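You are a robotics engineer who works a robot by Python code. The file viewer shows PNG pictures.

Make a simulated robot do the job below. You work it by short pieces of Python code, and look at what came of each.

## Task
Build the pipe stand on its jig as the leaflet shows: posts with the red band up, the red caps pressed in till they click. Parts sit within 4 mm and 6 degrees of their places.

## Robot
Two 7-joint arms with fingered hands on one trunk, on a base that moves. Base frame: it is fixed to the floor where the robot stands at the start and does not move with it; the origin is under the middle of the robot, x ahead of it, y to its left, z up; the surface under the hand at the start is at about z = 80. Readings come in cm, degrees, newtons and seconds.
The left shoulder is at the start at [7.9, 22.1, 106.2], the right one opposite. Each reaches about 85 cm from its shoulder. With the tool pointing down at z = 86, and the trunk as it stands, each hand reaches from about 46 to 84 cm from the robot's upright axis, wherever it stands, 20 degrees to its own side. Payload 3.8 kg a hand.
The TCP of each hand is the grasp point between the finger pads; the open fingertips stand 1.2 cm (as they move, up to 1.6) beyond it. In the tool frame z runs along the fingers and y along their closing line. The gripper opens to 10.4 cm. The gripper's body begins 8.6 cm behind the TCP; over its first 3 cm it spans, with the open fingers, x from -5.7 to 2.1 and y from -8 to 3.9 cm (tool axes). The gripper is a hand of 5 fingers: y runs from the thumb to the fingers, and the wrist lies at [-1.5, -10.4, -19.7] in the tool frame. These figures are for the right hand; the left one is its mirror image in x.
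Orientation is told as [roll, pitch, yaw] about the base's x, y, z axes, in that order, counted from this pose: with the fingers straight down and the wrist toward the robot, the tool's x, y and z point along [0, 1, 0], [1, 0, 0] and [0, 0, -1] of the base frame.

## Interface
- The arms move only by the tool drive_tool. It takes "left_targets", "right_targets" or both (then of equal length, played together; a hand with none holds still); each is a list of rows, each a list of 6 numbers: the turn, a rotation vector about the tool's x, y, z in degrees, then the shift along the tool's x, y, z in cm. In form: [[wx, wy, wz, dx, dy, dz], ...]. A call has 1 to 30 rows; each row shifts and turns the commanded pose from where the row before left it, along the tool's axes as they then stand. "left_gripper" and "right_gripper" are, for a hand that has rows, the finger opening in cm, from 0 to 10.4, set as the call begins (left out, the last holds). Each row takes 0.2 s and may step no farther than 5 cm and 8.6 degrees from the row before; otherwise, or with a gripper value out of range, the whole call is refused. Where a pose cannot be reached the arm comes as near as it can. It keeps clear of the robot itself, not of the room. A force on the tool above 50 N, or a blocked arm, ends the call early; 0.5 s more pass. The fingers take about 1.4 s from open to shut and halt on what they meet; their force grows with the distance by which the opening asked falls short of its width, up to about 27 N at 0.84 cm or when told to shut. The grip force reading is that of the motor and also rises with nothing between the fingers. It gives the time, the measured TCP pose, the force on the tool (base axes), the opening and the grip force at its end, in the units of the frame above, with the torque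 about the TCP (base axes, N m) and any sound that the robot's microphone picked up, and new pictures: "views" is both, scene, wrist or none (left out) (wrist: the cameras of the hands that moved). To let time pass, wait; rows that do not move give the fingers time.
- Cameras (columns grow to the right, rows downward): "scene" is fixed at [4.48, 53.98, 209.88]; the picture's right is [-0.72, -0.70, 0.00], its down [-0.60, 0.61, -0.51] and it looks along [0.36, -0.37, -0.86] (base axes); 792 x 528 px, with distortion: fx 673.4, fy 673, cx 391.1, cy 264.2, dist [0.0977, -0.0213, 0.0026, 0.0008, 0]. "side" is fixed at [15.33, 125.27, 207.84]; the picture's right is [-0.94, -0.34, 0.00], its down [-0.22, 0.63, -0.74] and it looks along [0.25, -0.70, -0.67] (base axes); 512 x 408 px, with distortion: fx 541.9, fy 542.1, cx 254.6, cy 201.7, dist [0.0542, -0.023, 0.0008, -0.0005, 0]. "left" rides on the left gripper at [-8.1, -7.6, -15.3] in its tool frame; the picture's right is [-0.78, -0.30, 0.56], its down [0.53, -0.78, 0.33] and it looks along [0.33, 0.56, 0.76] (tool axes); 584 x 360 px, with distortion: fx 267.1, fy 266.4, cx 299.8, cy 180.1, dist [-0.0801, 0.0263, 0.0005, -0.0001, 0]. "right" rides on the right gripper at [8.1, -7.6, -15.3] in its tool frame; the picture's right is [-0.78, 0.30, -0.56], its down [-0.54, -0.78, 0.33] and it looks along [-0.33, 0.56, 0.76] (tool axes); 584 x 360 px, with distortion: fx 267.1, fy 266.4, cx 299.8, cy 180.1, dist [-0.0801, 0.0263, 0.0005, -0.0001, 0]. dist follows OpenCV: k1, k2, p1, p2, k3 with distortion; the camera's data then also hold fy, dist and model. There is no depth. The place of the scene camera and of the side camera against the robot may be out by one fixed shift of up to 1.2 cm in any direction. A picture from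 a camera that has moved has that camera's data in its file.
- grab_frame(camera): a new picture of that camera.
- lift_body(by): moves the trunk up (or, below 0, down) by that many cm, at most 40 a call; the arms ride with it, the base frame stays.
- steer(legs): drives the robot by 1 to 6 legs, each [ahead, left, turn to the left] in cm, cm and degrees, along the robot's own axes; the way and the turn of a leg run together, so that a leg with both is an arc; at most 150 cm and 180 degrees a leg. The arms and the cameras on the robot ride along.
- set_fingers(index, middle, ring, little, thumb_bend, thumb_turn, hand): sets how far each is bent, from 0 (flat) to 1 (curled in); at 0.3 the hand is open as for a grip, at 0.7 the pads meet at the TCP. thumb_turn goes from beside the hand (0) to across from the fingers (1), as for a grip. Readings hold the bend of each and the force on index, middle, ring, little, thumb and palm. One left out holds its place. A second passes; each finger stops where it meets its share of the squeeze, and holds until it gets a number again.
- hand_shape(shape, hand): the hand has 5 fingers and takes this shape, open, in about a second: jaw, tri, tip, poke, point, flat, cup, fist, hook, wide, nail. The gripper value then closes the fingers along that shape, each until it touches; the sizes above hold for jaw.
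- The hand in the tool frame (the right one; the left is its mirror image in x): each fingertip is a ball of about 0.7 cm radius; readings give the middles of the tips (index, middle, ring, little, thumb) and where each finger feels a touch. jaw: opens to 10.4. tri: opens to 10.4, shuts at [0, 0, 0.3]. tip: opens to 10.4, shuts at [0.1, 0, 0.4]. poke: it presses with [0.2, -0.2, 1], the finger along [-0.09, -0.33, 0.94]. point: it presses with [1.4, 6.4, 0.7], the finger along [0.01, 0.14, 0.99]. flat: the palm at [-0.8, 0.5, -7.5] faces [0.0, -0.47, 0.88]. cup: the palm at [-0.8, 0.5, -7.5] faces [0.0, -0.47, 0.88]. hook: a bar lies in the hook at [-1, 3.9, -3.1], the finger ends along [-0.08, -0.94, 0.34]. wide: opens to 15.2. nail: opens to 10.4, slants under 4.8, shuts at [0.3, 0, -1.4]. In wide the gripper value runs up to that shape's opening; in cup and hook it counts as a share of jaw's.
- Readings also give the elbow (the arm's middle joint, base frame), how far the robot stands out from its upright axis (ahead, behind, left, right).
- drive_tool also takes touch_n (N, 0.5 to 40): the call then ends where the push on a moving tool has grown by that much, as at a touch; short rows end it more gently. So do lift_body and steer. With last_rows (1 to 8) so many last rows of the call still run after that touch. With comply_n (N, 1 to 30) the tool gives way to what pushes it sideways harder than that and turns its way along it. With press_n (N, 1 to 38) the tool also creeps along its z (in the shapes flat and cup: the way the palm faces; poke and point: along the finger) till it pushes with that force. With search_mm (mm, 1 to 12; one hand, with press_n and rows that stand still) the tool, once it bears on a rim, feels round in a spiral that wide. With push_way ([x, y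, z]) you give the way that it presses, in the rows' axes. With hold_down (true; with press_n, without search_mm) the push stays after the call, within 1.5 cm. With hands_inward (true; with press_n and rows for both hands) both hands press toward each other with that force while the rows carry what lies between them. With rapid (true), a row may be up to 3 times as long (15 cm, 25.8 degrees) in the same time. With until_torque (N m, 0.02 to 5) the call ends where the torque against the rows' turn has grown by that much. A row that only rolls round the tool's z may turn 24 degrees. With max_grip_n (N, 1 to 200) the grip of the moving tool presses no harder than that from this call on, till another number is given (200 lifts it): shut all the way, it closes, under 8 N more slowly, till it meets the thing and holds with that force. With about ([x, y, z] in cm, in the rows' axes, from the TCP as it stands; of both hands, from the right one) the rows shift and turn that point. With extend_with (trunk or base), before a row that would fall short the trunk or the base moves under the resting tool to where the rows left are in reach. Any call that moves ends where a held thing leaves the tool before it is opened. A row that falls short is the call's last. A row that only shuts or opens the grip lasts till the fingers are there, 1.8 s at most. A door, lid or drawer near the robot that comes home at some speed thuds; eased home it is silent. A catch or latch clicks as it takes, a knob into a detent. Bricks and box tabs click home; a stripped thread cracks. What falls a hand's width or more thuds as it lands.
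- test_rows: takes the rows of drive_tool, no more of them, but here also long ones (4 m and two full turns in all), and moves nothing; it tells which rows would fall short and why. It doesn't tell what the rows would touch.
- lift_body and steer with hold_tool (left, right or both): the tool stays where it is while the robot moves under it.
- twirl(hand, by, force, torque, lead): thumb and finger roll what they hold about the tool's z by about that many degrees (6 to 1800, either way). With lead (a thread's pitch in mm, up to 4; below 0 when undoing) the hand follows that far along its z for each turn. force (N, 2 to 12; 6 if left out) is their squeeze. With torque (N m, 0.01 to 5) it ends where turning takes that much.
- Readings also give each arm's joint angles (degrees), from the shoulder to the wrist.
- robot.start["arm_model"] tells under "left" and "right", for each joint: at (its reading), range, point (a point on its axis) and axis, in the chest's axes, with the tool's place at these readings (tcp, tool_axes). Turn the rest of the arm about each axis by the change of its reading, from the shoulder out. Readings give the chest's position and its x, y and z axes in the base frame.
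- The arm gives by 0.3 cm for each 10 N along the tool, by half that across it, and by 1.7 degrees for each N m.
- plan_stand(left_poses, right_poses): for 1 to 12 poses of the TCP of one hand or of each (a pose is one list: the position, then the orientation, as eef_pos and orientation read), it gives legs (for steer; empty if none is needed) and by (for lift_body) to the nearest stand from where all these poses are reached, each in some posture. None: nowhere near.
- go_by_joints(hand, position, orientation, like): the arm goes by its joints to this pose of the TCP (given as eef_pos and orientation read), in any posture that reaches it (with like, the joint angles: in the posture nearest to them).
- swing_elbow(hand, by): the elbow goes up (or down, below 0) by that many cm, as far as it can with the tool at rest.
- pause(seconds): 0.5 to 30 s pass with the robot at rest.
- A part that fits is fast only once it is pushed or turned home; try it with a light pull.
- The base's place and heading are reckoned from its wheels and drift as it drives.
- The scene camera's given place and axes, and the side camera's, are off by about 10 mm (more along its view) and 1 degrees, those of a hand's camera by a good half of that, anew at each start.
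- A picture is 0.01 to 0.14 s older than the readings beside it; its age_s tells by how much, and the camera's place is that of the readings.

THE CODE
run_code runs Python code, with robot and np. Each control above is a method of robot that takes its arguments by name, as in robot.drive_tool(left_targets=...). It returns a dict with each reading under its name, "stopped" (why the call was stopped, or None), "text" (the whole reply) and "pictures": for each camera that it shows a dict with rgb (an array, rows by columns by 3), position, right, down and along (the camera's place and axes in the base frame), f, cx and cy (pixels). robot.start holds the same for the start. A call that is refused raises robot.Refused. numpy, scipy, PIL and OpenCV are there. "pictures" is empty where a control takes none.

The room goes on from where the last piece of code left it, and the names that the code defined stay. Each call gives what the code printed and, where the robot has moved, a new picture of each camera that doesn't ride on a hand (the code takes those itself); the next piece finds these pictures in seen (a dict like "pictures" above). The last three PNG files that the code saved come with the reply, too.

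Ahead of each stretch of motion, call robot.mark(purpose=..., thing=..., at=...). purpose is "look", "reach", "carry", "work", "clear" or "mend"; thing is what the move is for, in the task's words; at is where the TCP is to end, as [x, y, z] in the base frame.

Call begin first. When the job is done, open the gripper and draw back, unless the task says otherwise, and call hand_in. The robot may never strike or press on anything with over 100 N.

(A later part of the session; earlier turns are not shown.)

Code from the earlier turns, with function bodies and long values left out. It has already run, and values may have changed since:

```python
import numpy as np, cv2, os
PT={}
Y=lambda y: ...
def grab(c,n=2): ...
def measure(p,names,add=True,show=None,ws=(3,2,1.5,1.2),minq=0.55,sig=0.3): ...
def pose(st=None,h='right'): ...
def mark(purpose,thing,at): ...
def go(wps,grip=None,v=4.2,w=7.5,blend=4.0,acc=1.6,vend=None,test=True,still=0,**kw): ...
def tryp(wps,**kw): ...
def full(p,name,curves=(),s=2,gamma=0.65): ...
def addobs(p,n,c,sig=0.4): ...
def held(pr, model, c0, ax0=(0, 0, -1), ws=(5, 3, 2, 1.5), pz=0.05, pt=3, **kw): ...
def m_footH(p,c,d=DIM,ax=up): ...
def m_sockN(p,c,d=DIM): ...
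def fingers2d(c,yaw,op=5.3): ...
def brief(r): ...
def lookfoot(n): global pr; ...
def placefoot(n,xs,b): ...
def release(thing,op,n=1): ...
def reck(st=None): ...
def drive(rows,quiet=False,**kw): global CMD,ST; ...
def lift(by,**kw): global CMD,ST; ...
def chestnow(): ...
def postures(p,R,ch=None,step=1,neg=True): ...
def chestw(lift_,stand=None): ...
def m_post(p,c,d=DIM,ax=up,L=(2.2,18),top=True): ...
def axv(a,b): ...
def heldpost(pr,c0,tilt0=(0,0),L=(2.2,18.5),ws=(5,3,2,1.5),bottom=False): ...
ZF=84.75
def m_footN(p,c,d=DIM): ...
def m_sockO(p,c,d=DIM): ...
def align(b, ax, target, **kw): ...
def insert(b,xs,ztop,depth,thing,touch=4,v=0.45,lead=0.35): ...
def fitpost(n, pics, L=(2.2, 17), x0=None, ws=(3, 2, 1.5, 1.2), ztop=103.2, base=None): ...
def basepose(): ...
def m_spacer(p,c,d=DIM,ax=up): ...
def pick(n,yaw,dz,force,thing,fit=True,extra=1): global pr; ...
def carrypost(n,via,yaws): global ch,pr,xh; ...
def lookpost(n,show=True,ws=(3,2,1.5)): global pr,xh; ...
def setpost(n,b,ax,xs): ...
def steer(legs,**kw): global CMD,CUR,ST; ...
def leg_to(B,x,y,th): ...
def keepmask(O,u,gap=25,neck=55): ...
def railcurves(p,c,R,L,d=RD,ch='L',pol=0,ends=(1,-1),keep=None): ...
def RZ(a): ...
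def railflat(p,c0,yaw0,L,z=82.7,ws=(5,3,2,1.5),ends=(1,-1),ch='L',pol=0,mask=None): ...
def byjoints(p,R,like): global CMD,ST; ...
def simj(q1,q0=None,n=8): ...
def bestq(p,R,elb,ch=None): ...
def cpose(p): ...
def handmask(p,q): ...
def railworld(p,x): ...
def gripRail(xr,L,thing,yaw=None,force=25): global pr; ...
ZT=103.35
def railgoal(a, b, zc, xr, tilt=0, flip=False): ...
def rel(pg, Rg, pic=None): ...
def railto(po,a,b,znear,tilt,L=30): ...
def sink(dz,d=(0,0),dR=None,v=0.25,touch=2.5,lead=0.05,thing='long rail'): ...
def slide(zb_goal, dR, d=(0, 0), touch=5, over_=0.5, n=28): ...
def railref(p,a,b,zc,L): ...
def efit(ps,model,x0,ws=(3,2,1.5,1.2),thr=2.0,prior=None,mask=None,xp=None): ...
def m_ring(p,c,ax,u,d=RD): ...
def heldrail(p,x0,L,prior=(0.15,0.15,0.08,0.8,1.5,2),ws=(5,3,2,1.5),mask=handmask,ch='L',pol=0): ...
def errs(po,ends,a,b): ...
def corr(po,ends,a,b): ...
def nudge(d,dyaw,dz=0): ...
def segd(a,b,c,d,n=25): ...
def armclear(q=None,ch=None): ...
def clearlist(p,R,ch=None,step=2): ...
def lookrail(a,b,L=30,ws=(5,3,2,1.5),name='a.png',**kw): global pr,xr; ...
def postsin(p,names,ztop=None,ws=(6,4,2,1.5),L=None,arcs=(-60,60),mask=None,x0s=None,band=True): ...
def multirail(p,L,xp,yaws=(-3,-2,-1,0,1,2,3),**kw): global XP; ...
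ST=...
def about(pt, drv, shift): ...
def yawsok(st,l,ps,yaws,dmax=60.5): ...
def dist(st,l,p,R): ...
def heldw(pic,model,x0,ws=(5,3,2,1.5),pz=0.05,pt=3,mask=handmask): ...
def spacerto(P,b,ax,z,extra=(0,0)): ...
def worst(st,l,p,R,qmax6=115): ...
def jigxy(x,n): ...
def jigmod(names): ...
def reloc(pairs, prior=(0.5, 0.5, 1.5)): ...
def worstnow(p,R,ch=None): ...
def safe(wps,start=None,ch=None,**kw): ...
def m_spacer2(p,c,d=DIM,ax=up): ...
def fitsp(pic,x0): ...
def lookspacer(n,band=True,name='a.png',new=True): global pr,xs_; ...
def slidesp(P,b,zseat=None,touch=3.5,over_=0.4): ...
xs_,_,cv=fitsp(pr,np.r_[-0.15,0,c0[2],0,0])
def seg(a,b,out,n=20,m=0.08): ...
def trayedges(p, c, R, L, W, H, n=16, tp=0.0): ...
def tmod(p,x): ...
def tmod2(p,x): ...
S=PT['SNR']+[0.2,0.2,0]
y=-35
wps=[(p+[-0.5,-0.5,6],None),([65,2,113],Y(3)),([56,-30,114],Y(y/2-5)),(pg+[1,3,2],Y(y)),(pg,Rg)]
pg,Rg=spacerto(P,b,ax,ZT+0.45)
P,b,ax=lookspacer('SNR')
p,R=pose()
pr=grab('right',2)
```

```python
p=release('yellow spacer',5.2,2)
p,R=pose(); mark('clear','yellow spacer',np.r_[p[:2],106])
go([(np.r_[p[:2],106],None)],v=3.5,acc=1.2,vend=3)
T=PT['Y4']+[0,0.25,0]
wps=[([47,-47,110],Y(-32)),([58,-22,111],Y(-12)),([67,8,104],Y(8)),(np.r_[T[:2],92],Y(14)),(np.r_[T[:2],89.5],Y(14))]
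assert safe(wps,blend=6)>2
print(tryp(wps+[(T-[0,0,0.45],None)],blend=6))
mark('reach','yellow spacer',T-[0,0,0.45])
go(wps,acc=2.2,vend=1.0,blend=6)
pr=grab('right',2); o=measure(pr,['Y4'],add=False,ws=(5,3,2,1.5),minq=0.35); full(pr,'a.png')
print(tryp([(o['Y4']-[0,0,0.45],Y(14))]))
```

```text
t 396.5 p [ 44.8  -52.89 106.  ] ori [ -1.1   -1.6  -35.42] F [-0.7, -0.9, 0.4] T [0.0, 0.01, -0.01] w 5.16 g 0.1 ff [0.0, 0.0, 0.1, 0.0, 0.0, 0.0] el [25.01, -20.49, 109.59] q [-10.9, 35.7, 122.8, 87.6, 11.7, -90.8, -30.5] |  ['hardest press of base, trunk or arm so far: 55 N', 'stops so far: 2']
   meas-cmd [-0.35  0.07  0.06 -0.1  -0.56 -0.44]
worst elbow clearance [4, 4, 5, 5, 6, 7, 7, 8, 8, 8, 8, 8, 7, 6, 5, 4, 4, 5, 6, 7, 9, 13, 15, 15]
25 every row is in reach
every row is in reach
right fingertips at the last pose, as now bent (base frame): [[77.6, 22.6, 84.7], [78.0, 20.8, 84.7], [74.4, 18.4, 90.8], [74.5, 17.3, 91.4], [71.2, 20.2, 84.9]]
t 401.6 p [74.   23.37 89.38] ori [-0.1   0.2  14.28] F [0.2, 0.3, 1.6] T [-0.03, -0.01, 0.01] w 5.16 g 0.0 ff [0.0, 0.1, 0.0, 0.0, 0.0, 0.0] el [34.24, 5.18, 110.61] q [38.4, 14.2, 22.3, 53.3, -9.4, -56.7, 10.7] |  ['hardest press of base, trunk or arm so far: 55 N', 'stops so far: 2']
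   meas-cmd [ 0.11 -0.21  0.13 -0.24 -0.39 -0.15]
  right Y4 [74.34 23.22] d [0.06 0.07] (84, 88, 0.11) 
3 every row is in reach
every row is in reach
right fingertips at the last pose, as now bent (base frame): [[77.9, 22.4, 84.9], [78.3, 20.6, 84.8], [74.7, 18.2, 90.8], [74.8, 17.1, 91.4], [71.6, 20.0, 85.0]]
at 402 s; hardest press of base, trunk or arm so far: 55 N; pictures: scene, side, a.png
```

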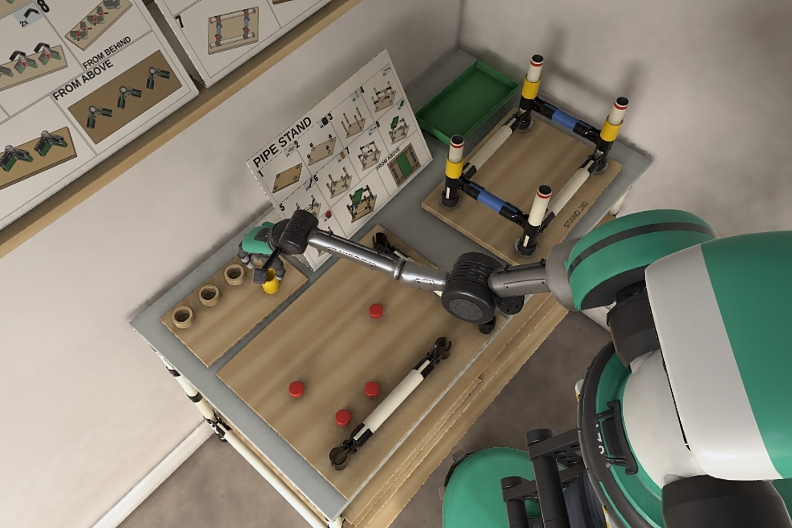

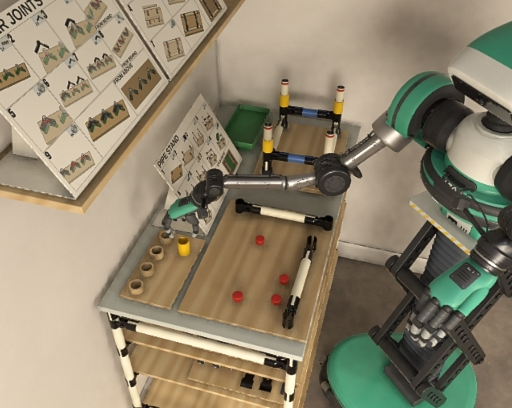

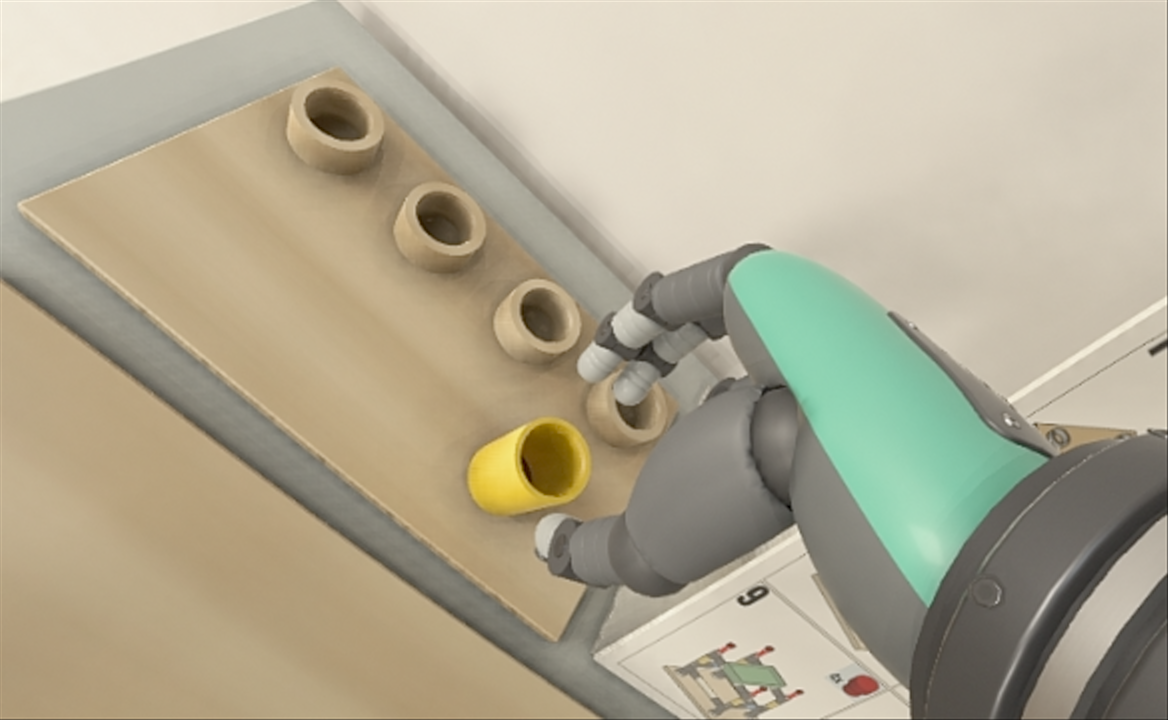

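```python
c0=pick('Y4',14,-0.45,14,'yellow spacer')
xs_,_,cv=fitsp(pr,np.r_[-0.2,0,c0[2],0,0]); print(c0,xs_,efit.q); assert ST['right_grasp_force']>7 and ST['right_width']>2.3
p,R=pose(); S=PT['SNL']+[0.15,0.2,0]
for y in (-30,-10,10,30,50):
    Rg=Y(y); pg=np.r_[S[:2],110.5]-Rg@np.r_[xs_[:2],0]
    wps=[(p+[-1,0,8],None),([62,2,110],Y(8)),(pg+[3,1,2],Y(y)),(pg,Rg)]
    print(y); c=safe(wps+[(pg-[0,0,13],None)],blend=7); tryp(wps+[(pg-[0,0,13],None)],blend=7)
```

```text
right Y4 [74.34 23.22] d [0.06 0.07] (84, 88, 0.11) 
t 403.0 p [74.18 23.28 85.2 ] ori [ 0.2   0.1  13.78] F [-0.2, 0.0, 1.0] T [0.02, 0.01, 0.0] w 5.16 g 0.0 ff [0.0, 0.1, 0.0, 0.0, 0.0, 0.0] el [34.72, 5.04, 111.14] q [40.0, 15.1, 22.1, 43.1, -10.3, -48.1, 12.8] |  ['hardest press of base, trunk or arm so far: 55 N', 'stops so far: 2']
   meas-cmd [-0.02 -0.15 -0.02 -0.06 -0.25 -0.37]
t 404.7 p [74.17 23.26 85.2 ] ori [ 0.2   0.1  13.78] F [1.2, -0.3, -0.5] T [0.01, 0.02, 0.03] w 2.73 g 14.3 ff [6.5, 6.6, 0.0, 0.0, 13.3, 0.1] el [34.78, 5.35, 111.05] q [39.9, 15.1, 22.1, 43.2, -10.3, -48.1, 12.7] |  ['hardest press of base, trunk or arm so far: 55 N', 'stops so far: 2']
   meas-cmd [-0.03 -0.17 -0.02 -0.06 -0.25 -0.37]
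[[0.94, 1.84, 0.42], [-0.87, 1.85, 0.4], [-2.54, -0.72, -5.93], [-3.6, -0.8, -6.6], [0.06, -2.43, 0.27]]
[-0.08  0.15 -0.61] [ 0.01 -0.04 -0.59  0.48 -0.67] (71, 116, 0.19)
-30
code137:20: RuntimeWarning: invalid value encountered in cast
  p,R=start or pose(); c=np.array([worstnow(*q,ch) for q in path(p,R,wps,**kw)]); print('worst elbow clearance',np.round(c,0).astype(int).tolist()); return np.nanmin(c)
worst elbow clearance [16, 14, 12, 9, 7, 6, 4, 4, 4, 5, 6, 8, 10, 12, 13, 14, -9223372036854775808, -9223372036854775808, -9223372036854775808, -9223372036854775808, 11, 10]
22 right hand would fall short: row 17, 18 (row 17: joint 4, 6 at its end (1 is at the shoulder); short by 2.1 cm and 3.0 degrees; another posture of the arm reaches the last pose; with extend_with the robot looks for a place from which the rows are in reach)
-10
worst elbow clearance [16, 14, 12, 9, 7, 6, 4, 4, 4, 5, 6, 8, 10, 12, 12, 15, 17, 16, 15, 14, 11, 10]
22 every row is in reach
10
worst elbow clearance [16, 14, 12, 9, 7, 6, 4, 4, 4, 5, 6, 8, 10, 11, 12, 14, 16, 17, 16, 13, 11, 10]
22 every row is in reach
30
worst elbow clearance [16, 14, 12, 9, 7, 6, 4, 4, 4, 5, 6, 8, 10, 11, 11, 13, 17, 17, 16, 14, 11, 10]
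22 every row is in reach
50
worst elbow clearance [16, 14, 12, 9, 7, 6, 4, 4, 4, 5, 6, 8, 10, 10, 11, 13, 17, 18, 16, 13, 11, 10]
22 every row is in reach
at 405 s; hardest press of base, trunk or arm so far: 55 N; pictures: scene, side
```

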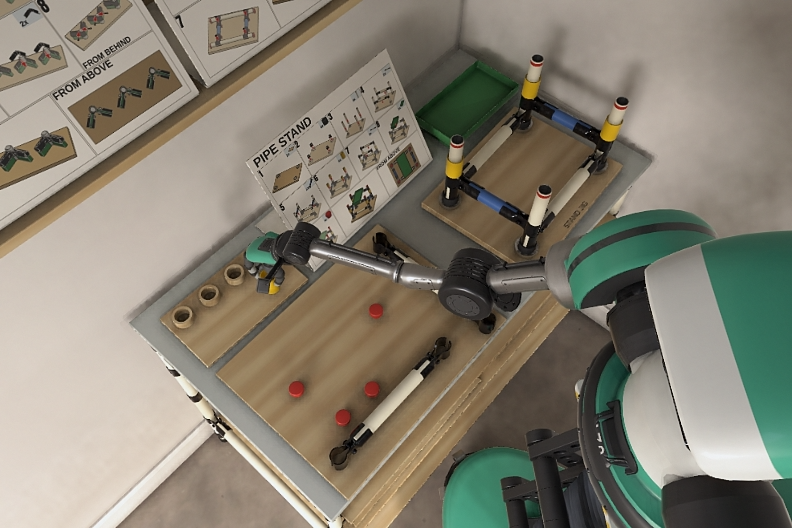

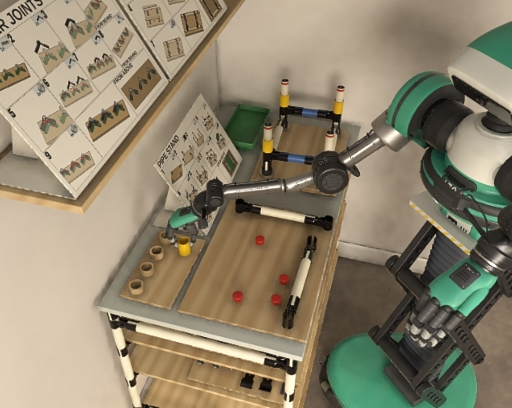

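```python
y=32; Rg=Y(y); pg=np.r_[S[:2],110.5]-Rg@np.r_[xs_[:2],0]
wps=[(p+[-1,0,8],None),([60,3,111],Y(18)),(pg+[3,1.5,2],Y(y)),(pg,Rg)]
assert safe(wps,blend=7)>2
mark('carry','yellow spacer',np.r_[pg[:2],97.5])
go(wps,blend=7,acc=1.2,vend=0.8); print(armclear())
P,b,ax=lookspacer('SNL')
```

```text
worst elbow clearance [16, 14, 12, 9, 7, 5, 4, 4, 4, 5, 6, 8, 10, 11, 11, 13, 17, 17, 17]
t 409.4 p [ 41.48 -22.99 110.51] ori [-0.2   0.2  32.18] F [0.1, 0.7, -0.6] T [0.0, -0.04, -0.03] w 2.54 g 14.2 ff [7.5, 7.5, 0.0, 0.1, 13.8, 0.0] el [7.88, -22.33, 109.88] q [-39.9, 9.1, 101.6, 128.9, 80.1, -101.6, -31.9] |  ['hardest press of base, trunk or arm so far: 55 N', 'stops so far: 2']
   meas-cmd [-0.22  0.11 -0.12 -0.33 -0.18 -0.18]
[32.92 39.39 20.44 29.95]
spacer in tool [ 0.02 -0.06 -0.56  0.58  0.91] (71, 116, 0.11)
 post SNL [ 41.22 -23.36] off [ 0.14 -0.11] tilt [ 0.66 -0.51] (67, 76, 0.12)
 bottom [ 41.3  -23.1  106.17] shift needed [-0.08 -0.26] tilt [ 0.96 -0.24]
at 409 s; hardest press of base, trunk or arm so far: 55 N; pictures: scene, side, a.png
```

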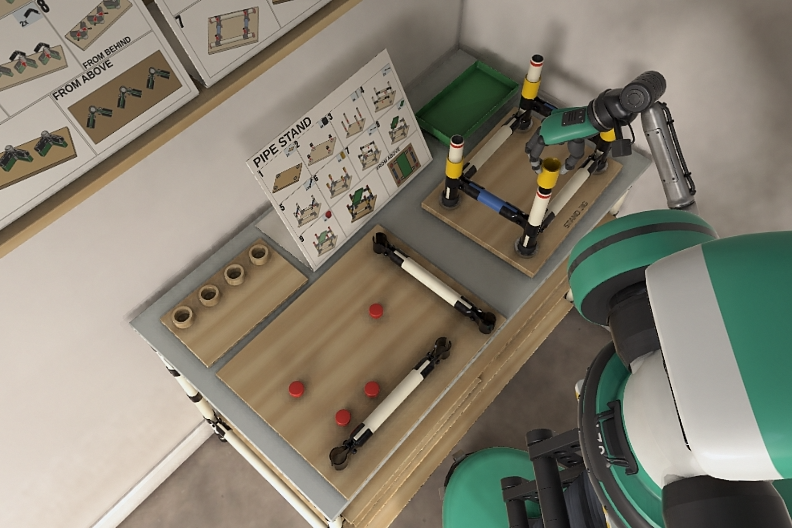

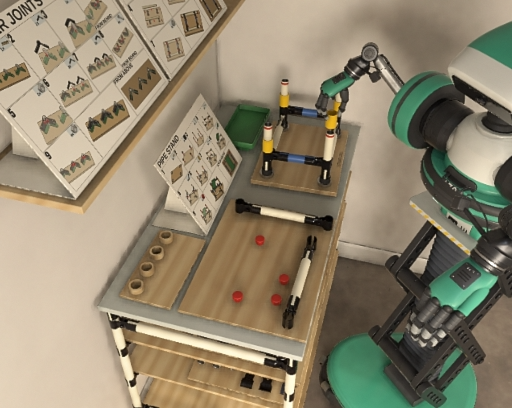

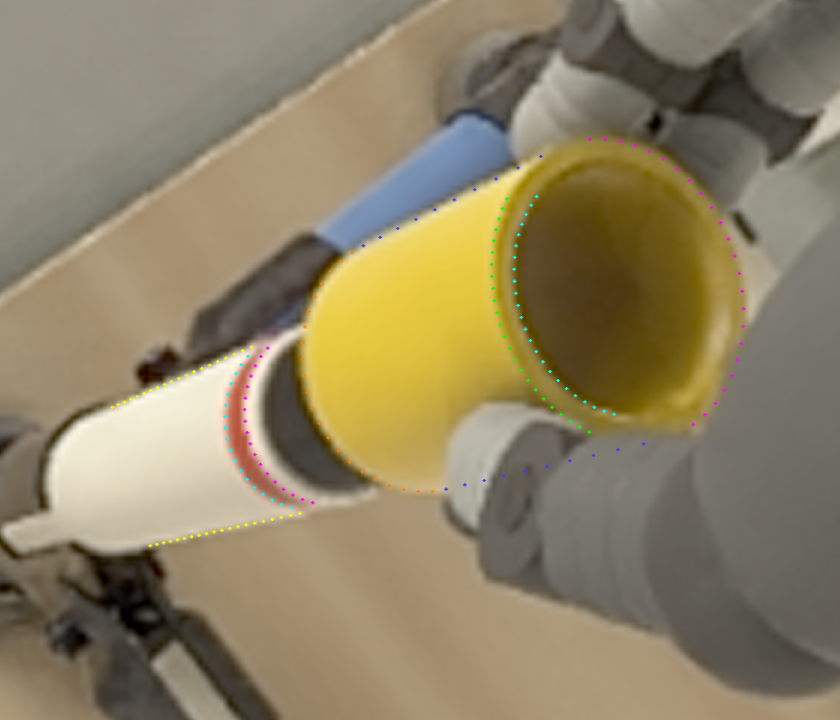

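```python
pg,Rg=spacerto(P,b,(ax+[-0.006,0.004,0]),ZT+0.45)
go([(pg,Rg)],v=0.9,acc=0.5,vend=0.3)
P,b,ax=lookspacer('SNL')
assert np.linalg.norm(P[:2]-b[:2])<0.45 and efit.q[0]>30 and b[2]>ZT+0.15
p,R=pose(); assert safe([(p-[0,0,11.5],None)],v=2)>2
zb=slidesp(P,b,ZF+8.1)
pr=grab('right',2); full(pr,'b.png'); print(armclear())
```

```text
t 410.9 p [ 41.41 -23.2  108.19] ori [-0.5  -0.4  32.08] F [0.1, 0.2, -0.9] T [0.01, -0.03, -0.02] w 2.51 g 14.2 ff [7.5, 7.4, 0.0, 0.0, 13.8, 0.0] el [6.58, -21.21, 108.96] q [-38.5, 5.4, 99.4, 128.7, 77.8, -99.2, -35.9] |  ['hardest press of base, trunk or arm so far: 55 N', 'stops so far: 2']
   meas-cmd [-0.16  0.14 -0.07 -0.26 -0.23 -0.28]
spacer in tool [ 0.01 -0.05 -0.53  0.64  1.08] (72, 116, 0.12)
 post SNL [ 41.13 -23.31] off [ 0.05 -0.06] tilt [ 0.05 -0.39] (70, 76, 0.12)
 bottom [ 41.13 -23.24 103.73] shift needed [-0.   -0.07] tilt [ 0.51 -0.42]
worst elbow clearance [16, 15, 14, 13, 12, 10, 9]
t 417.0 p [ 41.41 -23.41  97.5 ] ori [-0.5  -0.4  32.08] F [-0.2, 0.3, 0.5] T [0.04, 0.01, -0.02] w 2.65 g 14.7 ff [8.8, 8.9, 0.0, 0.1, 14.0, 0.1] el [3.95, -16.48, 107.04] q [-34.6, -4.5, 88.7, 122.3, 68.0, -87.7, -49.6] | stopped in row 27 (right hand): the force on the tool changed by as much as was asked; the ['hardest press of base, trunk or arm so far: 55 N', 'stops so far: 2']
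bottom now 93.03508305105815 seat 92.85
[25.99 33.35  9.86 21.71]
at 417 s; hardest press of base, trunk or arm so far: 55 N; pictures: scene, side, a.png, b.png
```

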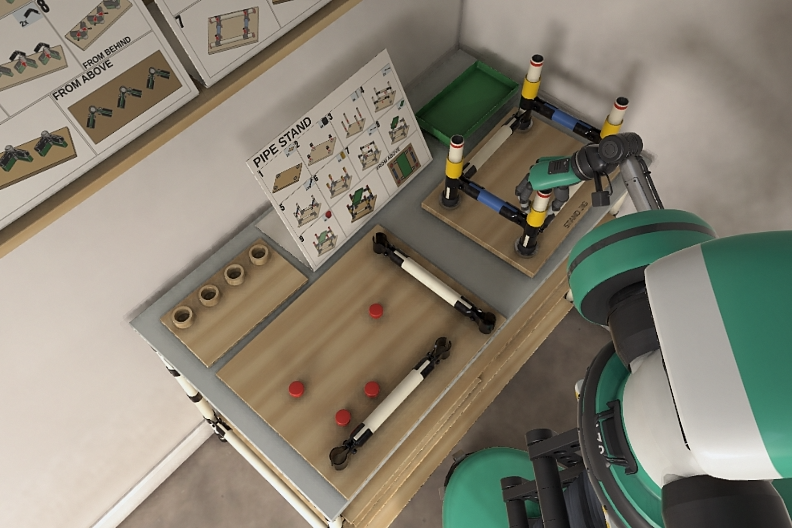

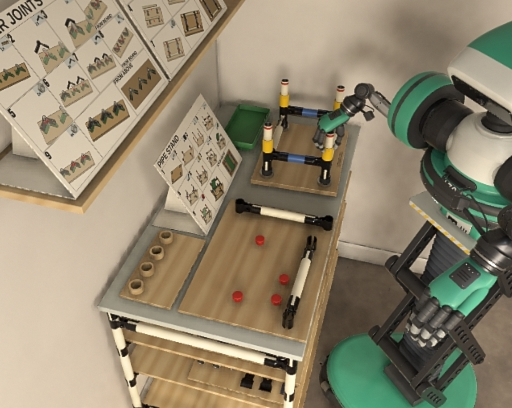

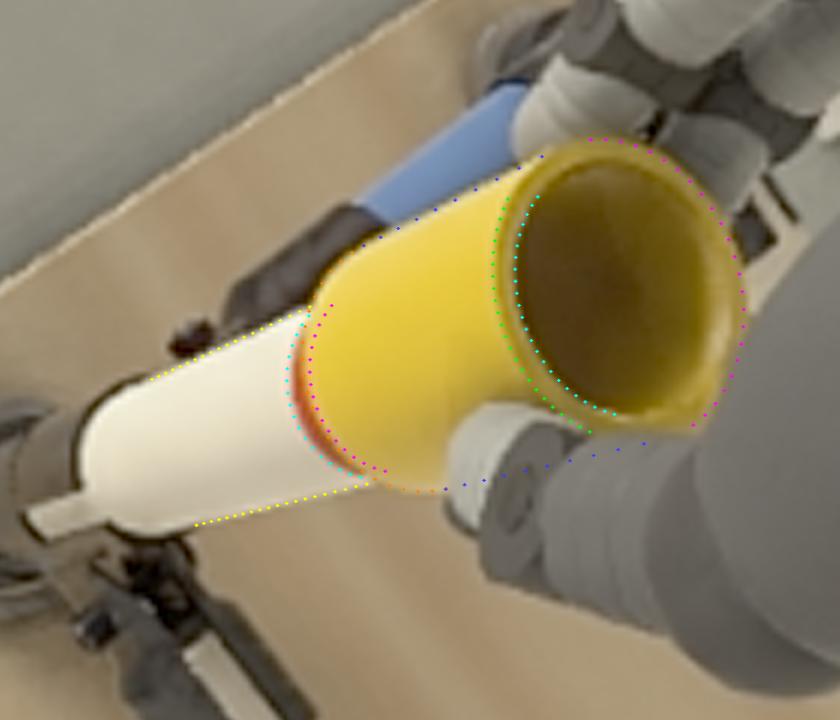

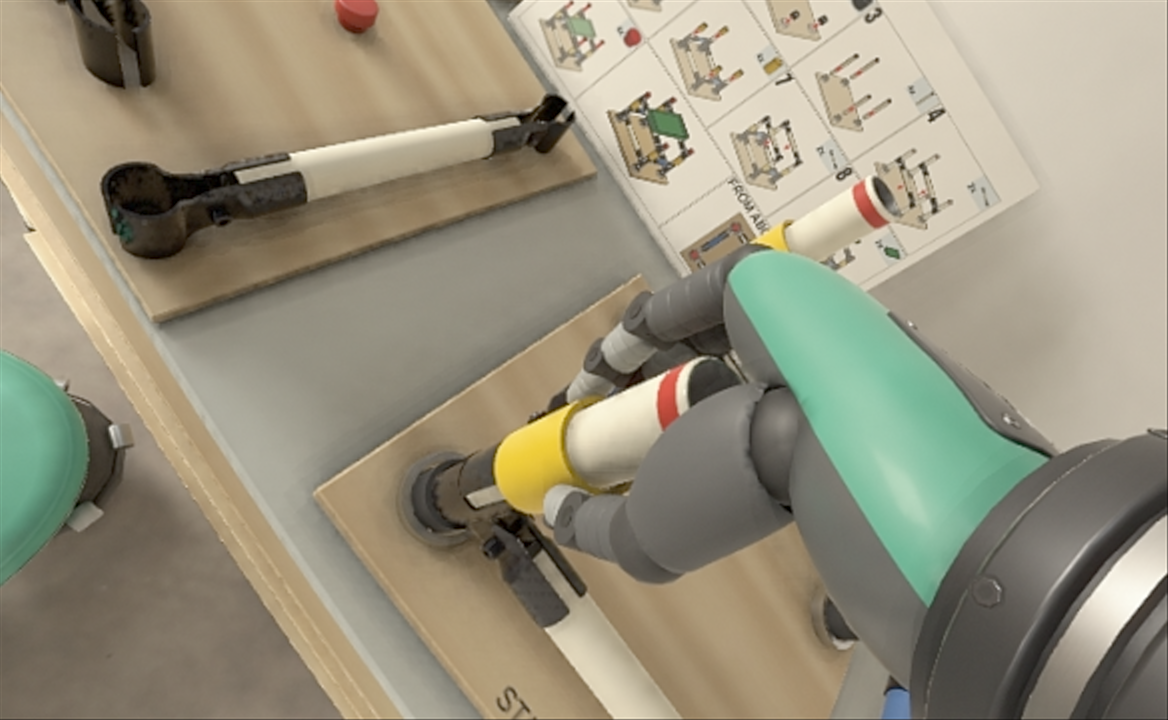

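```python
p=release('yellow spacer',5.2,2)
pr=grab('right',3); ps=grab('scene',3); pd=grab('side',3)
xW4,cv4=railflat(pr,(49.7,-1.68),3.9,30,z=82.75,mask=handmask); print('W4 hand',xW4,efit.q)
for nm,c0_,yw in (('W4',(49.7,-1.68),3.9),('W1',(36.6,22.9),93.3)):
    for q in (ps,pd):
        x,cv=railflat(q,c0_,yw,30,z=82.75,ws=(3,2,1.5,1.2)); print(nm,q['cam'],x,efit.q)
p,R=pose(); top=np.r_[p[:2],107]
for nm,c0_,yaws in (('W4',(49.7,-1.68),(93.9,-86.1)),('W1',(36.6,22.9),(3.3,))):
    for y in yaws:
        wps=[(top,None),([45,-12,108],Y(32+(y-32)*0.4)),(np.r_[c0_,95],Y(y)),(np.r_[c0_,83.1],None)]
        print(nm,y); safe(wps); tryp(wps); clearlist(np.r_[c0_,83.1],Y(y),step=4)
full(pr,'a.png',cv4)
```

```text
W4 hand [49.76 -1.73  4.25] (117, 144, 0.2)
W4 scene [49.73 -1.65  4.05] (134, 135, 0.01)
W4 side [49.67 -1.6   4.  ] (99, 128, 0.29)
W1 scene [36.61 23.05 92.88] (140, 152, 0.1)
W1 side [36.59 23.1  92.8 ] (150, 160, 0.11)
W4 93.9
worst elbow clearance [11, 14, 15, 16, 14, 13, 12, 10, 9, 7, 6, 5, 4, 2, 1, 1]
16 every row is in reach
 d 46.9
    [-65  71  25  93 130 -36 -92] [ 32 -26 125] clear 4.8
    [-49  54  25  93 104 -50 -81] [ 27 -27 118] clear 1.6
    [-36  38  32  93  86 -67 -79] [ 23 -24 112] clear 0.9
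    [-23  23  41  93  69 -83 -83] [ 20 -18 106] clear 3.5
    [-10  10  53  93  52 -97 -91] [ 19 -11 103] clear 6.4
    [   6    1   67   93   31 -108 -104] [ 20  -2 102] clear 6.4
    [  24   -4   83   93    8 -114 -120] [ 24   5 104] clear 6.4
    [  42   -3   99   93  -17 -112 -138] [ 29  11 109] clear 6.4
    [  60    2  115   93  -39 -105 -153] [ 34  13 115] clear 6.4
    [  75   12  129   93  -58  -92 -164] [ 39  12 122] clear 6.4
    [  89   25  140   93  -75  -77 -171] [ 43   7 128] clear 6.4
W4 -86.1
worst elbow clearance [11, 14, 16, 15, 15, 15, -9223372036854775808, -9223372036854775808, -9223372036854775808, -9223372036854775808, -9223372036854775808, -9223372036854775808, -9223372036854775808, 13, 13, 14, 11, 11, 10, 9, 5, 4, 4]
23 right hand would fall short: row 7, 8, 9, 10, 11, 12, 13, 14, 15, 16, 17, 18, 19 (row 7: joint 4 at its end (1 is at the shoulder); short by 1.0 cm and 4.0 degrees; another posture of the arm reaches the last pose; with extend_with the robot looks for a place from which the rows are in reach)
 d 44.2
    [ 43  76 -85 101  60 -88 170] [ 41 -16 124] clear 12.3
    [  -5   64  -25  101   43 -102  159] [ 36 -19 117] clear 5.8
    [ -13   45   -4  101   22 -111  144] [ 30 -18 110] clear 5.0
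    [ -12   26    9  101   -2 -114  125] [ 24 -14 105] clear 10.8
    [  -6    7   22  101  -26 -110  107] [ 19  -7 102] clear 18.8
    [   3  -10   37  101  -46 -100   92] [ 15   2 102] clear 25.1
    [  79  -22  127  101 -116  -35   82] [ 26  23 124] clear 25.5
    [  93   -8  145  101 -156  -23  108] [ 33  21 130] clear 25.5
W1 3.3
worst elbow clearance [11, 14, 15, 16, 15, 15, -9223372036854775808, -9223372036854775808, -9223372036854775808, -9223372036854775808, -9223372036854775808, -9223372036854775808, -9223372036854775808, 4, 5, 6, 6, 6, 7]
19 right hand would fall short: row 6, 7, 8, 9, 10, 11, 12, 13, 14, 15, 16 (row 6: joint 4 at its end (1 is at the shoulder); short by 0.6 cm and 1.0 degrees; another posture of the arm reaches the last pose; with extend_with the robot looks for a place from which the rows are in reach)
 d 38.5
    [  89   32 -144  115   36  -76  155] [ 43   7 128] clear 29.7
    [  69   47 -119  115   24  -85  139] [ 43  -1 121] clear 19.6
    [ 37  51 -84 115  10 -91 120] [ 39  -7 114] clear 10.4
    [  8  42 -51 115  -5 -92 101] [ 32 -11 108] clear 6.6
    [ -8  26 -30 115 -19 -88  83] [ 23 -12 104] clear 12.2
    [-17   7 -16 115 -32 -80  65] [ 13 -10 102] clear 21.9
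    [-21 -14  -5 115 -42 -68  49] [  5  -4 104] clear 31.9
at 419 s; hardest press of base, trunk or arm so far: 55 N; pictures: scene, side, a.png
```

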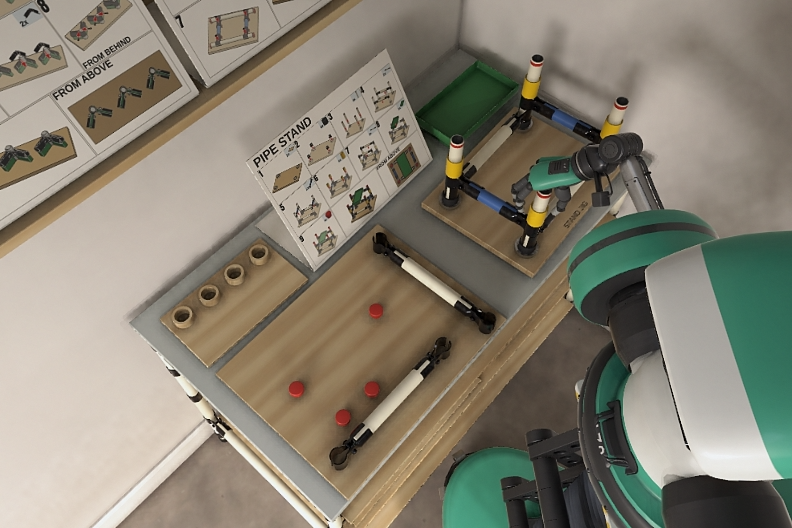

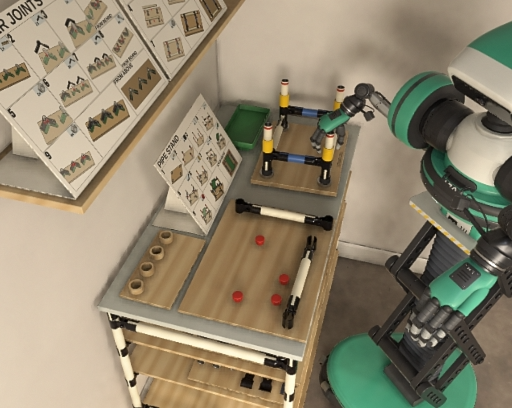

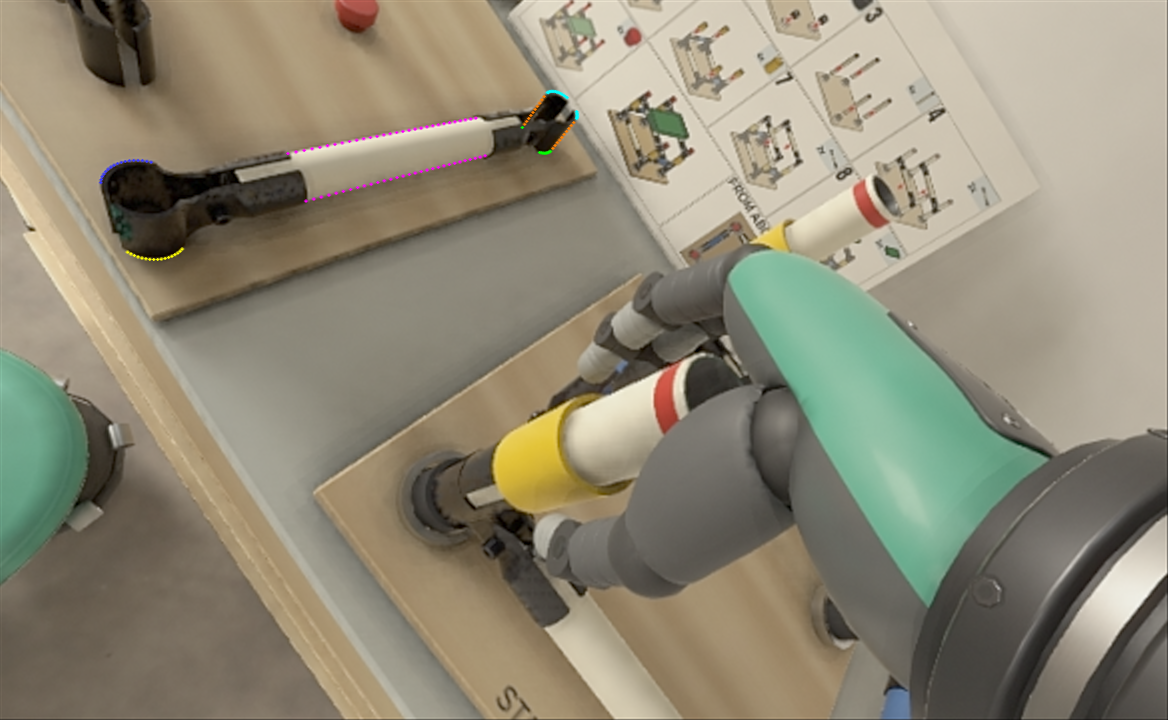

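```python
p,R=pose(); mark('clear','yellow spacer',np.r_[p[:2],106])
go([(np.r_[p[:2],106],None)],v=3.5,acc=1.2,vend=3)
c4=np.array([49.73,-1.68])
wps=[([45,-15,108],Y(52)),(np.r_[c4,97],Y(90)),(np.r_[c4,88],Y(94.1))]
safe(wps,blend=5)
mark('reach','long rail',np.r_[c4,83.1])
go(wps,grip=4.6,acc=2,vend=1.0,blend=5); print(armclear())
pr=grab('right',3); xW,cv=railflat(pr,c4,184.1,30,z=82.75,mask=handmask); print(xW,efit.q); full(pr,'a.png',cv)
```

```text
t 420.2 p [ 41.43 -23.25 106.  ] ori [-0.6  -0.4  32.08] F [0.2, -0.3, -0.7] T [-0.02, 0.02, -0.02] w 5.2 g 0.0 ff [0.0, 0.0, 0.0, 0.0, 0.0, 0.0] el [5.62, -19.93, 109.06] q [-38.5, 2.9, 96.6, 127.9, 75.9, -96.0, -38.6] |  ['hardest press of base, trunk or arm so far: 55 N', 'stops so far: 2']
   meas-cmd [ 0.03  0.16 -0.04 -0.09 -0.05 -0.  ]
worst elbow clearance [15, 14, 13, 12, 10, 9, 8, 7, 6, 4, 3, 2]
t 423.2 p [49.86 -1.66 87.7 ] ori [-0.1  -0.5  94.08] F [0.4, 0.4, -0.6] T [-0.02, -0.01, 0.06] w 4.54 g 0.0 ff [0.0, 0.0, 0.0, 0.1, 0.1, 0.1] el [19.34, -21.61, 108.31] q [-29.0, 27.8, 42.8, 100.1, 75.9, -83.0, -76.7] |  ['hardest press of base, trunk or arm so far: 55 N', 'stops so far: 2']
   meas-cmd [ 0.18  0.15 -0.36  0.42 -0.13 -0.02]
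[ 6.57 33.79  2.66 31.35]
[ 49.76  -1.65 184.16] (118, 151, 0.2)
at 423 s; hardest press of base, trunk or arm so far: 55 N; pictures: scene, side, a.png
```

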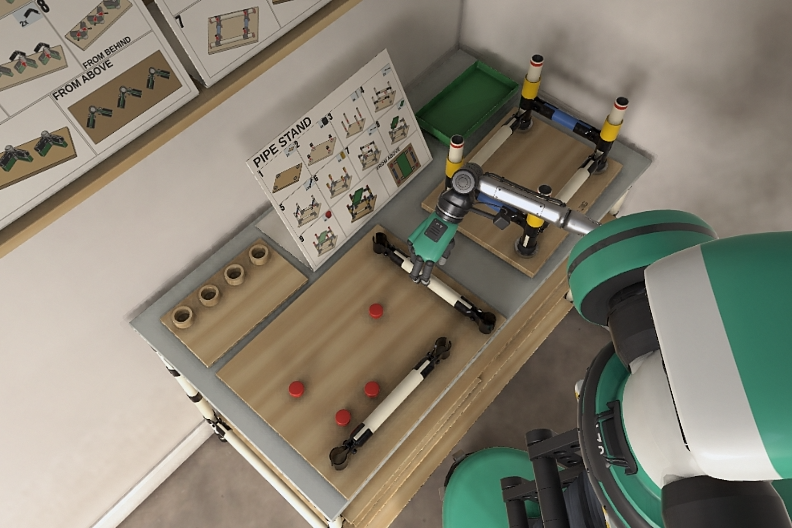

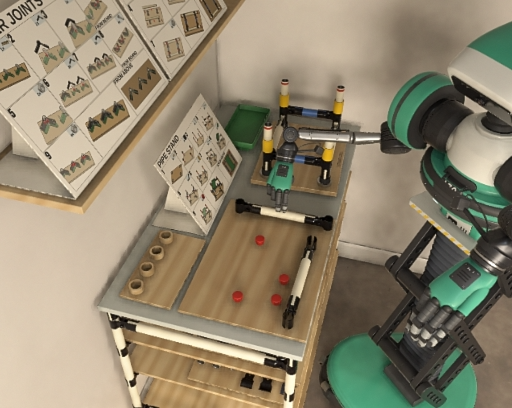

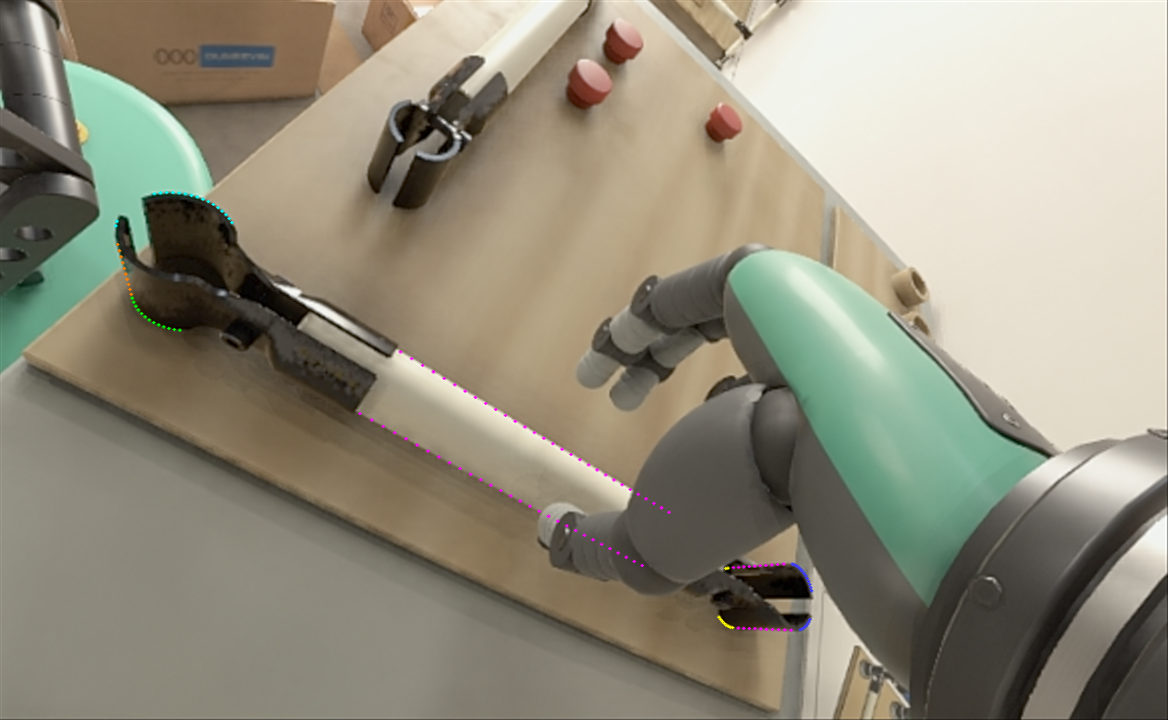

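```python
XP=None
xr,cv=gripRail(xW,30,'long rail'); XP=xr.copy(); XP0=xr.copy(); print(armclear())
ZLOW=ZF+8.1+4.9
p,R=pose()
for a,b_ in (('SFL','SFR'),('SNL','SNR')):
    pg,Rg=railgoal(PT[a]+[0.15,0.2,0],PT[b_]+[0.15,0.2,0],109.3,xr,0)
    wps=[(p+[0,0,7],None),([52,-2,110],Y(80)),([56,-18,113],Y(35)),(pg+[0,2,2],Y(8)),(pg,Rg)]
    print(a,pg); safe(wps+[(pg-[0,0,10],None)],blend=6); tryp(wps+[(pg-[0,0,10],None)],blend=6)
```

```text
t 424.7 p [49.55 -1.81 83.35] ori [-0.1   0.2  94.08] F [-0.1, 0.4, 0.7] T [0.0, 0.01, -0.01] w 4.54 g 0.1 ff [0.1, 0.1, 0.0, 0.1, 0.0, 0.0] el [19.2, -20.33, 107.48] q [-27.2, 26.7, 38.7, 94.0, 73.7, -78.9, -81.3] |  ['hardest press of base, trunk or arm so far: 55 N', 'stops so far: 2']
   meas-cmd [-0.03  0.02 -0.09  0.22 -0.24 -0.09]
t 426.6 p [49.7  -1.86 83.17] ori [-0.1   0.2  94.08] F [0.4, -0.3, -0.5] T [-0.06, -0.02, -0.06] w 2.15 g 25.4 ff [11.8, 12.0, 0.0, 0.1, 24.2, 0.1] el [19.17, -20.56, 107.46] q [-27.1, 26.7, 38.6, 93.8, 73.6, -78.8, -81.3] |  ['hardest press of base, trunk or arm so far: 55 N', 'stops so far: 2']
   meas-cmd [ 0.12 -0.03 -0.27  0.22 -0.24 -0.09]
[[0.93, 1.73, 0.37], [-0.77, 1.75, 0.32], [-2.46, -0.72, -6.02], [-3.54, -0.84, -6.56], [0.06, -1.86, 0.19]]
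rail in tool [-0.26  0.2   0.29 -0.17 -0.06 -0.2 ] [-0.24  0.04  0.31 -0.16 -0.11 -0.18] (78, 151, 0.19)
[ 6.39 33.95  2.65 32.01]
SFL [ 63.73 -35.32 109.62]
worst elbow clearance [1, 2, 4, 5, 6, 7, 8, 7, 7, 7, 7, 7, 7, 7, 5, 4, 4, 4, 4, 4, 3, 3]
22 every row is in reach
SNL [ 42.88 -37.72 109.62]
worst elbow clearance [1, 2, 4, 5, 6, 7, 8, 7, 7, 7, 7, 7, 7, 9, 11, 12, 14, 14, 15, 14, 10, 6, 5]
23 every row is in reach
at 427 s; hardest press of base, trunk or arm so far: 55 N; pictures: scene, side
```

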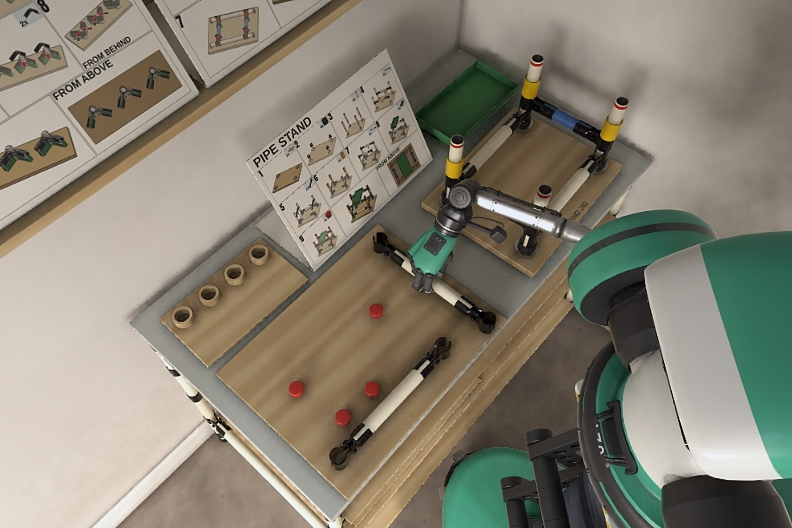

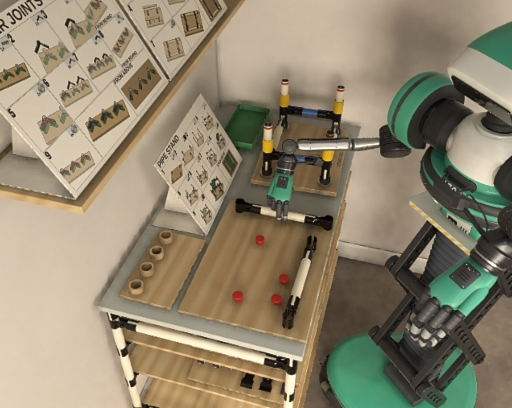

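```python
pg,Rg=railgoal(PT['SFL']+[0.15,0.2,0],PT['SFR']+[0.15,0.2,0],109.0,xr,0)
wps=[(p+[0,0,7],None),([52,-2,110],Y(80)),([56,-18,113],Y(35)),(pg+[0,2,2],Y(8)),(pg,Rg)]
mark('carry','long rail',np.r_[pg[:2],100.1])
go(wps,blend=6,v=3.8,w=6.5,acc=1.1,vend=0.7); print(armclear())
pr=grab('right',3); xr=multirail(pr,30,XP0)[0]
po,ends=lookrail('SFL','SFR',30,ws=(3,2,1.5,1.2))
```

```text
t 432.0 p [ 63.8  -35.2  109.25] ori [0.1  0.3  6.58] F [-0.1, -0.2, -4.2] T [0.01, 0.0, -0.03] w 2.1 g 25.0 ff [11.0, 12.5, 0.0, 0.0, 23.0, 0.1] el [24.7, -26.23, 115.41] q [-31.9, 45.2, 90.6, 79.2, 53.6, -85.3, -23.7] |  ['hardest press of base, trunk or arm so far: 55 N', 'stops so far: 2']
   meas-cmd [ 0.03 -0.03 -0.42  0.2  -0.1   0.12]
[24.51 23.67  9.97 22.27]
rail in tool [-0.27  0.01  0.43 -2.13  1.67  0.38] (77, 151, 0.1)
 post SFL [ 62.12 -20.67] off [0.18 0.18] tilt [0.1  0.31] (60, 76, 0.1)
 post SFR [ 65.56 -50.63] off [0.2  0.04] tilt [0.12 0.09] (55, 76, 0.1)
 ring over SFL [ 62.23 -20.35 107.35] shift needed [-0.12 -0.32]
 ring over SFR [ 65.44 -50.16 106.47] shift needed [ 0.11 -0.46]
 ring axis tilt [-1.75 -1.89] post gap 30.15498217797066
at 432 s; hardest press of base, trunk or arm so far: 55 N; pictures: scene, side, a.png
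```

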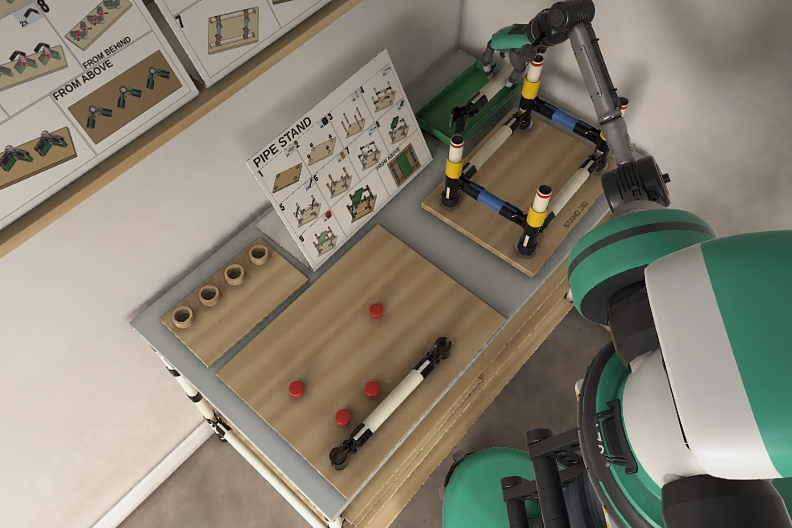

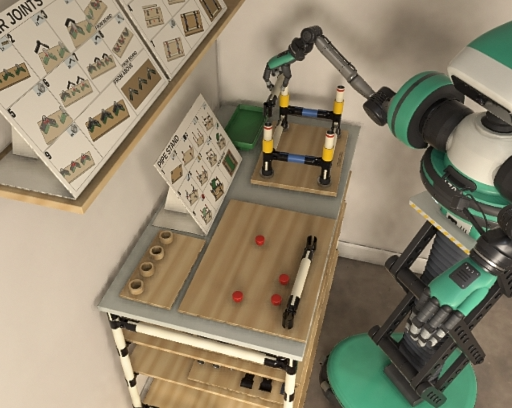

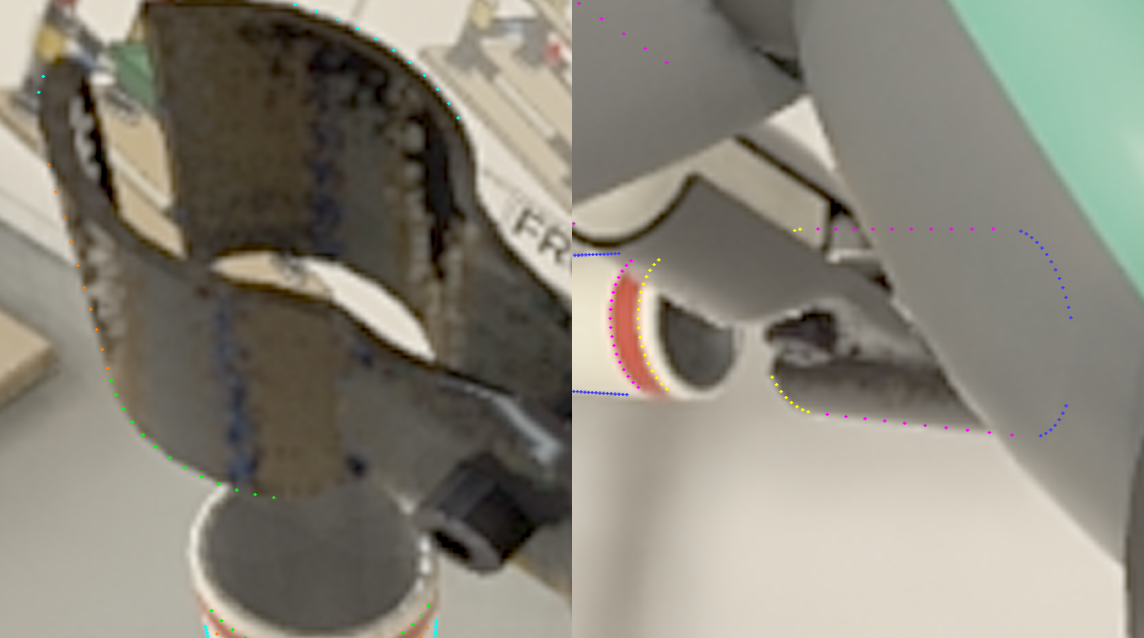

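```python
def fixgap(po,a,b,L=30,w=0.25,bias=0.0):
    d=po[b][:2]-po[a][:2]; g=np.linalg.norm(d); u=d/g; q={a:po[a].copy(),b:po[b].copy()}
    q[a][:2]+=u*(g-L)*w; q[b][:2]=q[a][:2]+u*L
    ty=pose()[1][:2,1]
    for n in (a,b): q[n][:2]+=bias*ty
    return q
pg,Rg=railto(fixgap(po,'SFL','SFR',bias=0.1),'SFL','SFR',ZT+0.55,0.6,30); print(pg)
go([(pg,Rg)],v=1.0,w=1.2,acc=0.4,vend=0.25)
pr=grab('right',3); xr=multirail(pr,30,xr)[0]
po,ends=lookrail('SFL','SFR',30,ws=(3,2,1.5,1.2))
```

```text
[ 63.96 -35.43 106.39]
t 433.6 p [ 64.05 -35.23 106.49] ori [-2.2   2.6   6.98] F [0.1, -0.7, -3.3] T [0.02, -0.01, -0.02] w 2.1 g 24.8 ff [11.1, 12.4, 0.0, 0.0, 23.0, 0.1] el [24.93, -26.2, 114.78] q [-31.8, 44.4, 87.0, 77.7, 51.9, -82.6, -24.8] |  ['hardest press of base, trunk or arm so far: 55 N', 'stops so far: 2']
   meas-cmd [ 0.13  0.18 -0.32  0.15  0.24  0.15]
rail in tool [-0.34 -0.02  0.36 -2.41  1.57  0.24] (73, 151, 0.1)
 post SFL [ 62.12 -20.73] off [0.19 0.12] tilt [0.12 0.17] (57, 76, 0.09)
 post SFR [ 65.51 -50.59] off [0.15 0.08] tilt [0.22 0.12] (41, 76, 0.09)
 ring over SFL [ 62.22 -20.82 103.92] shift needed [-0.1   0.09]
 ring over SFR [ 65.72 -50.61 104.23] shift needed [-0.21  0.03]
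 ring axis tilt [0.04 0.59] post gap 30.05001280810435
at 434 s; hardest press of base, trunk or arm so far: 55 N; pictures: scene, side, a.png
```

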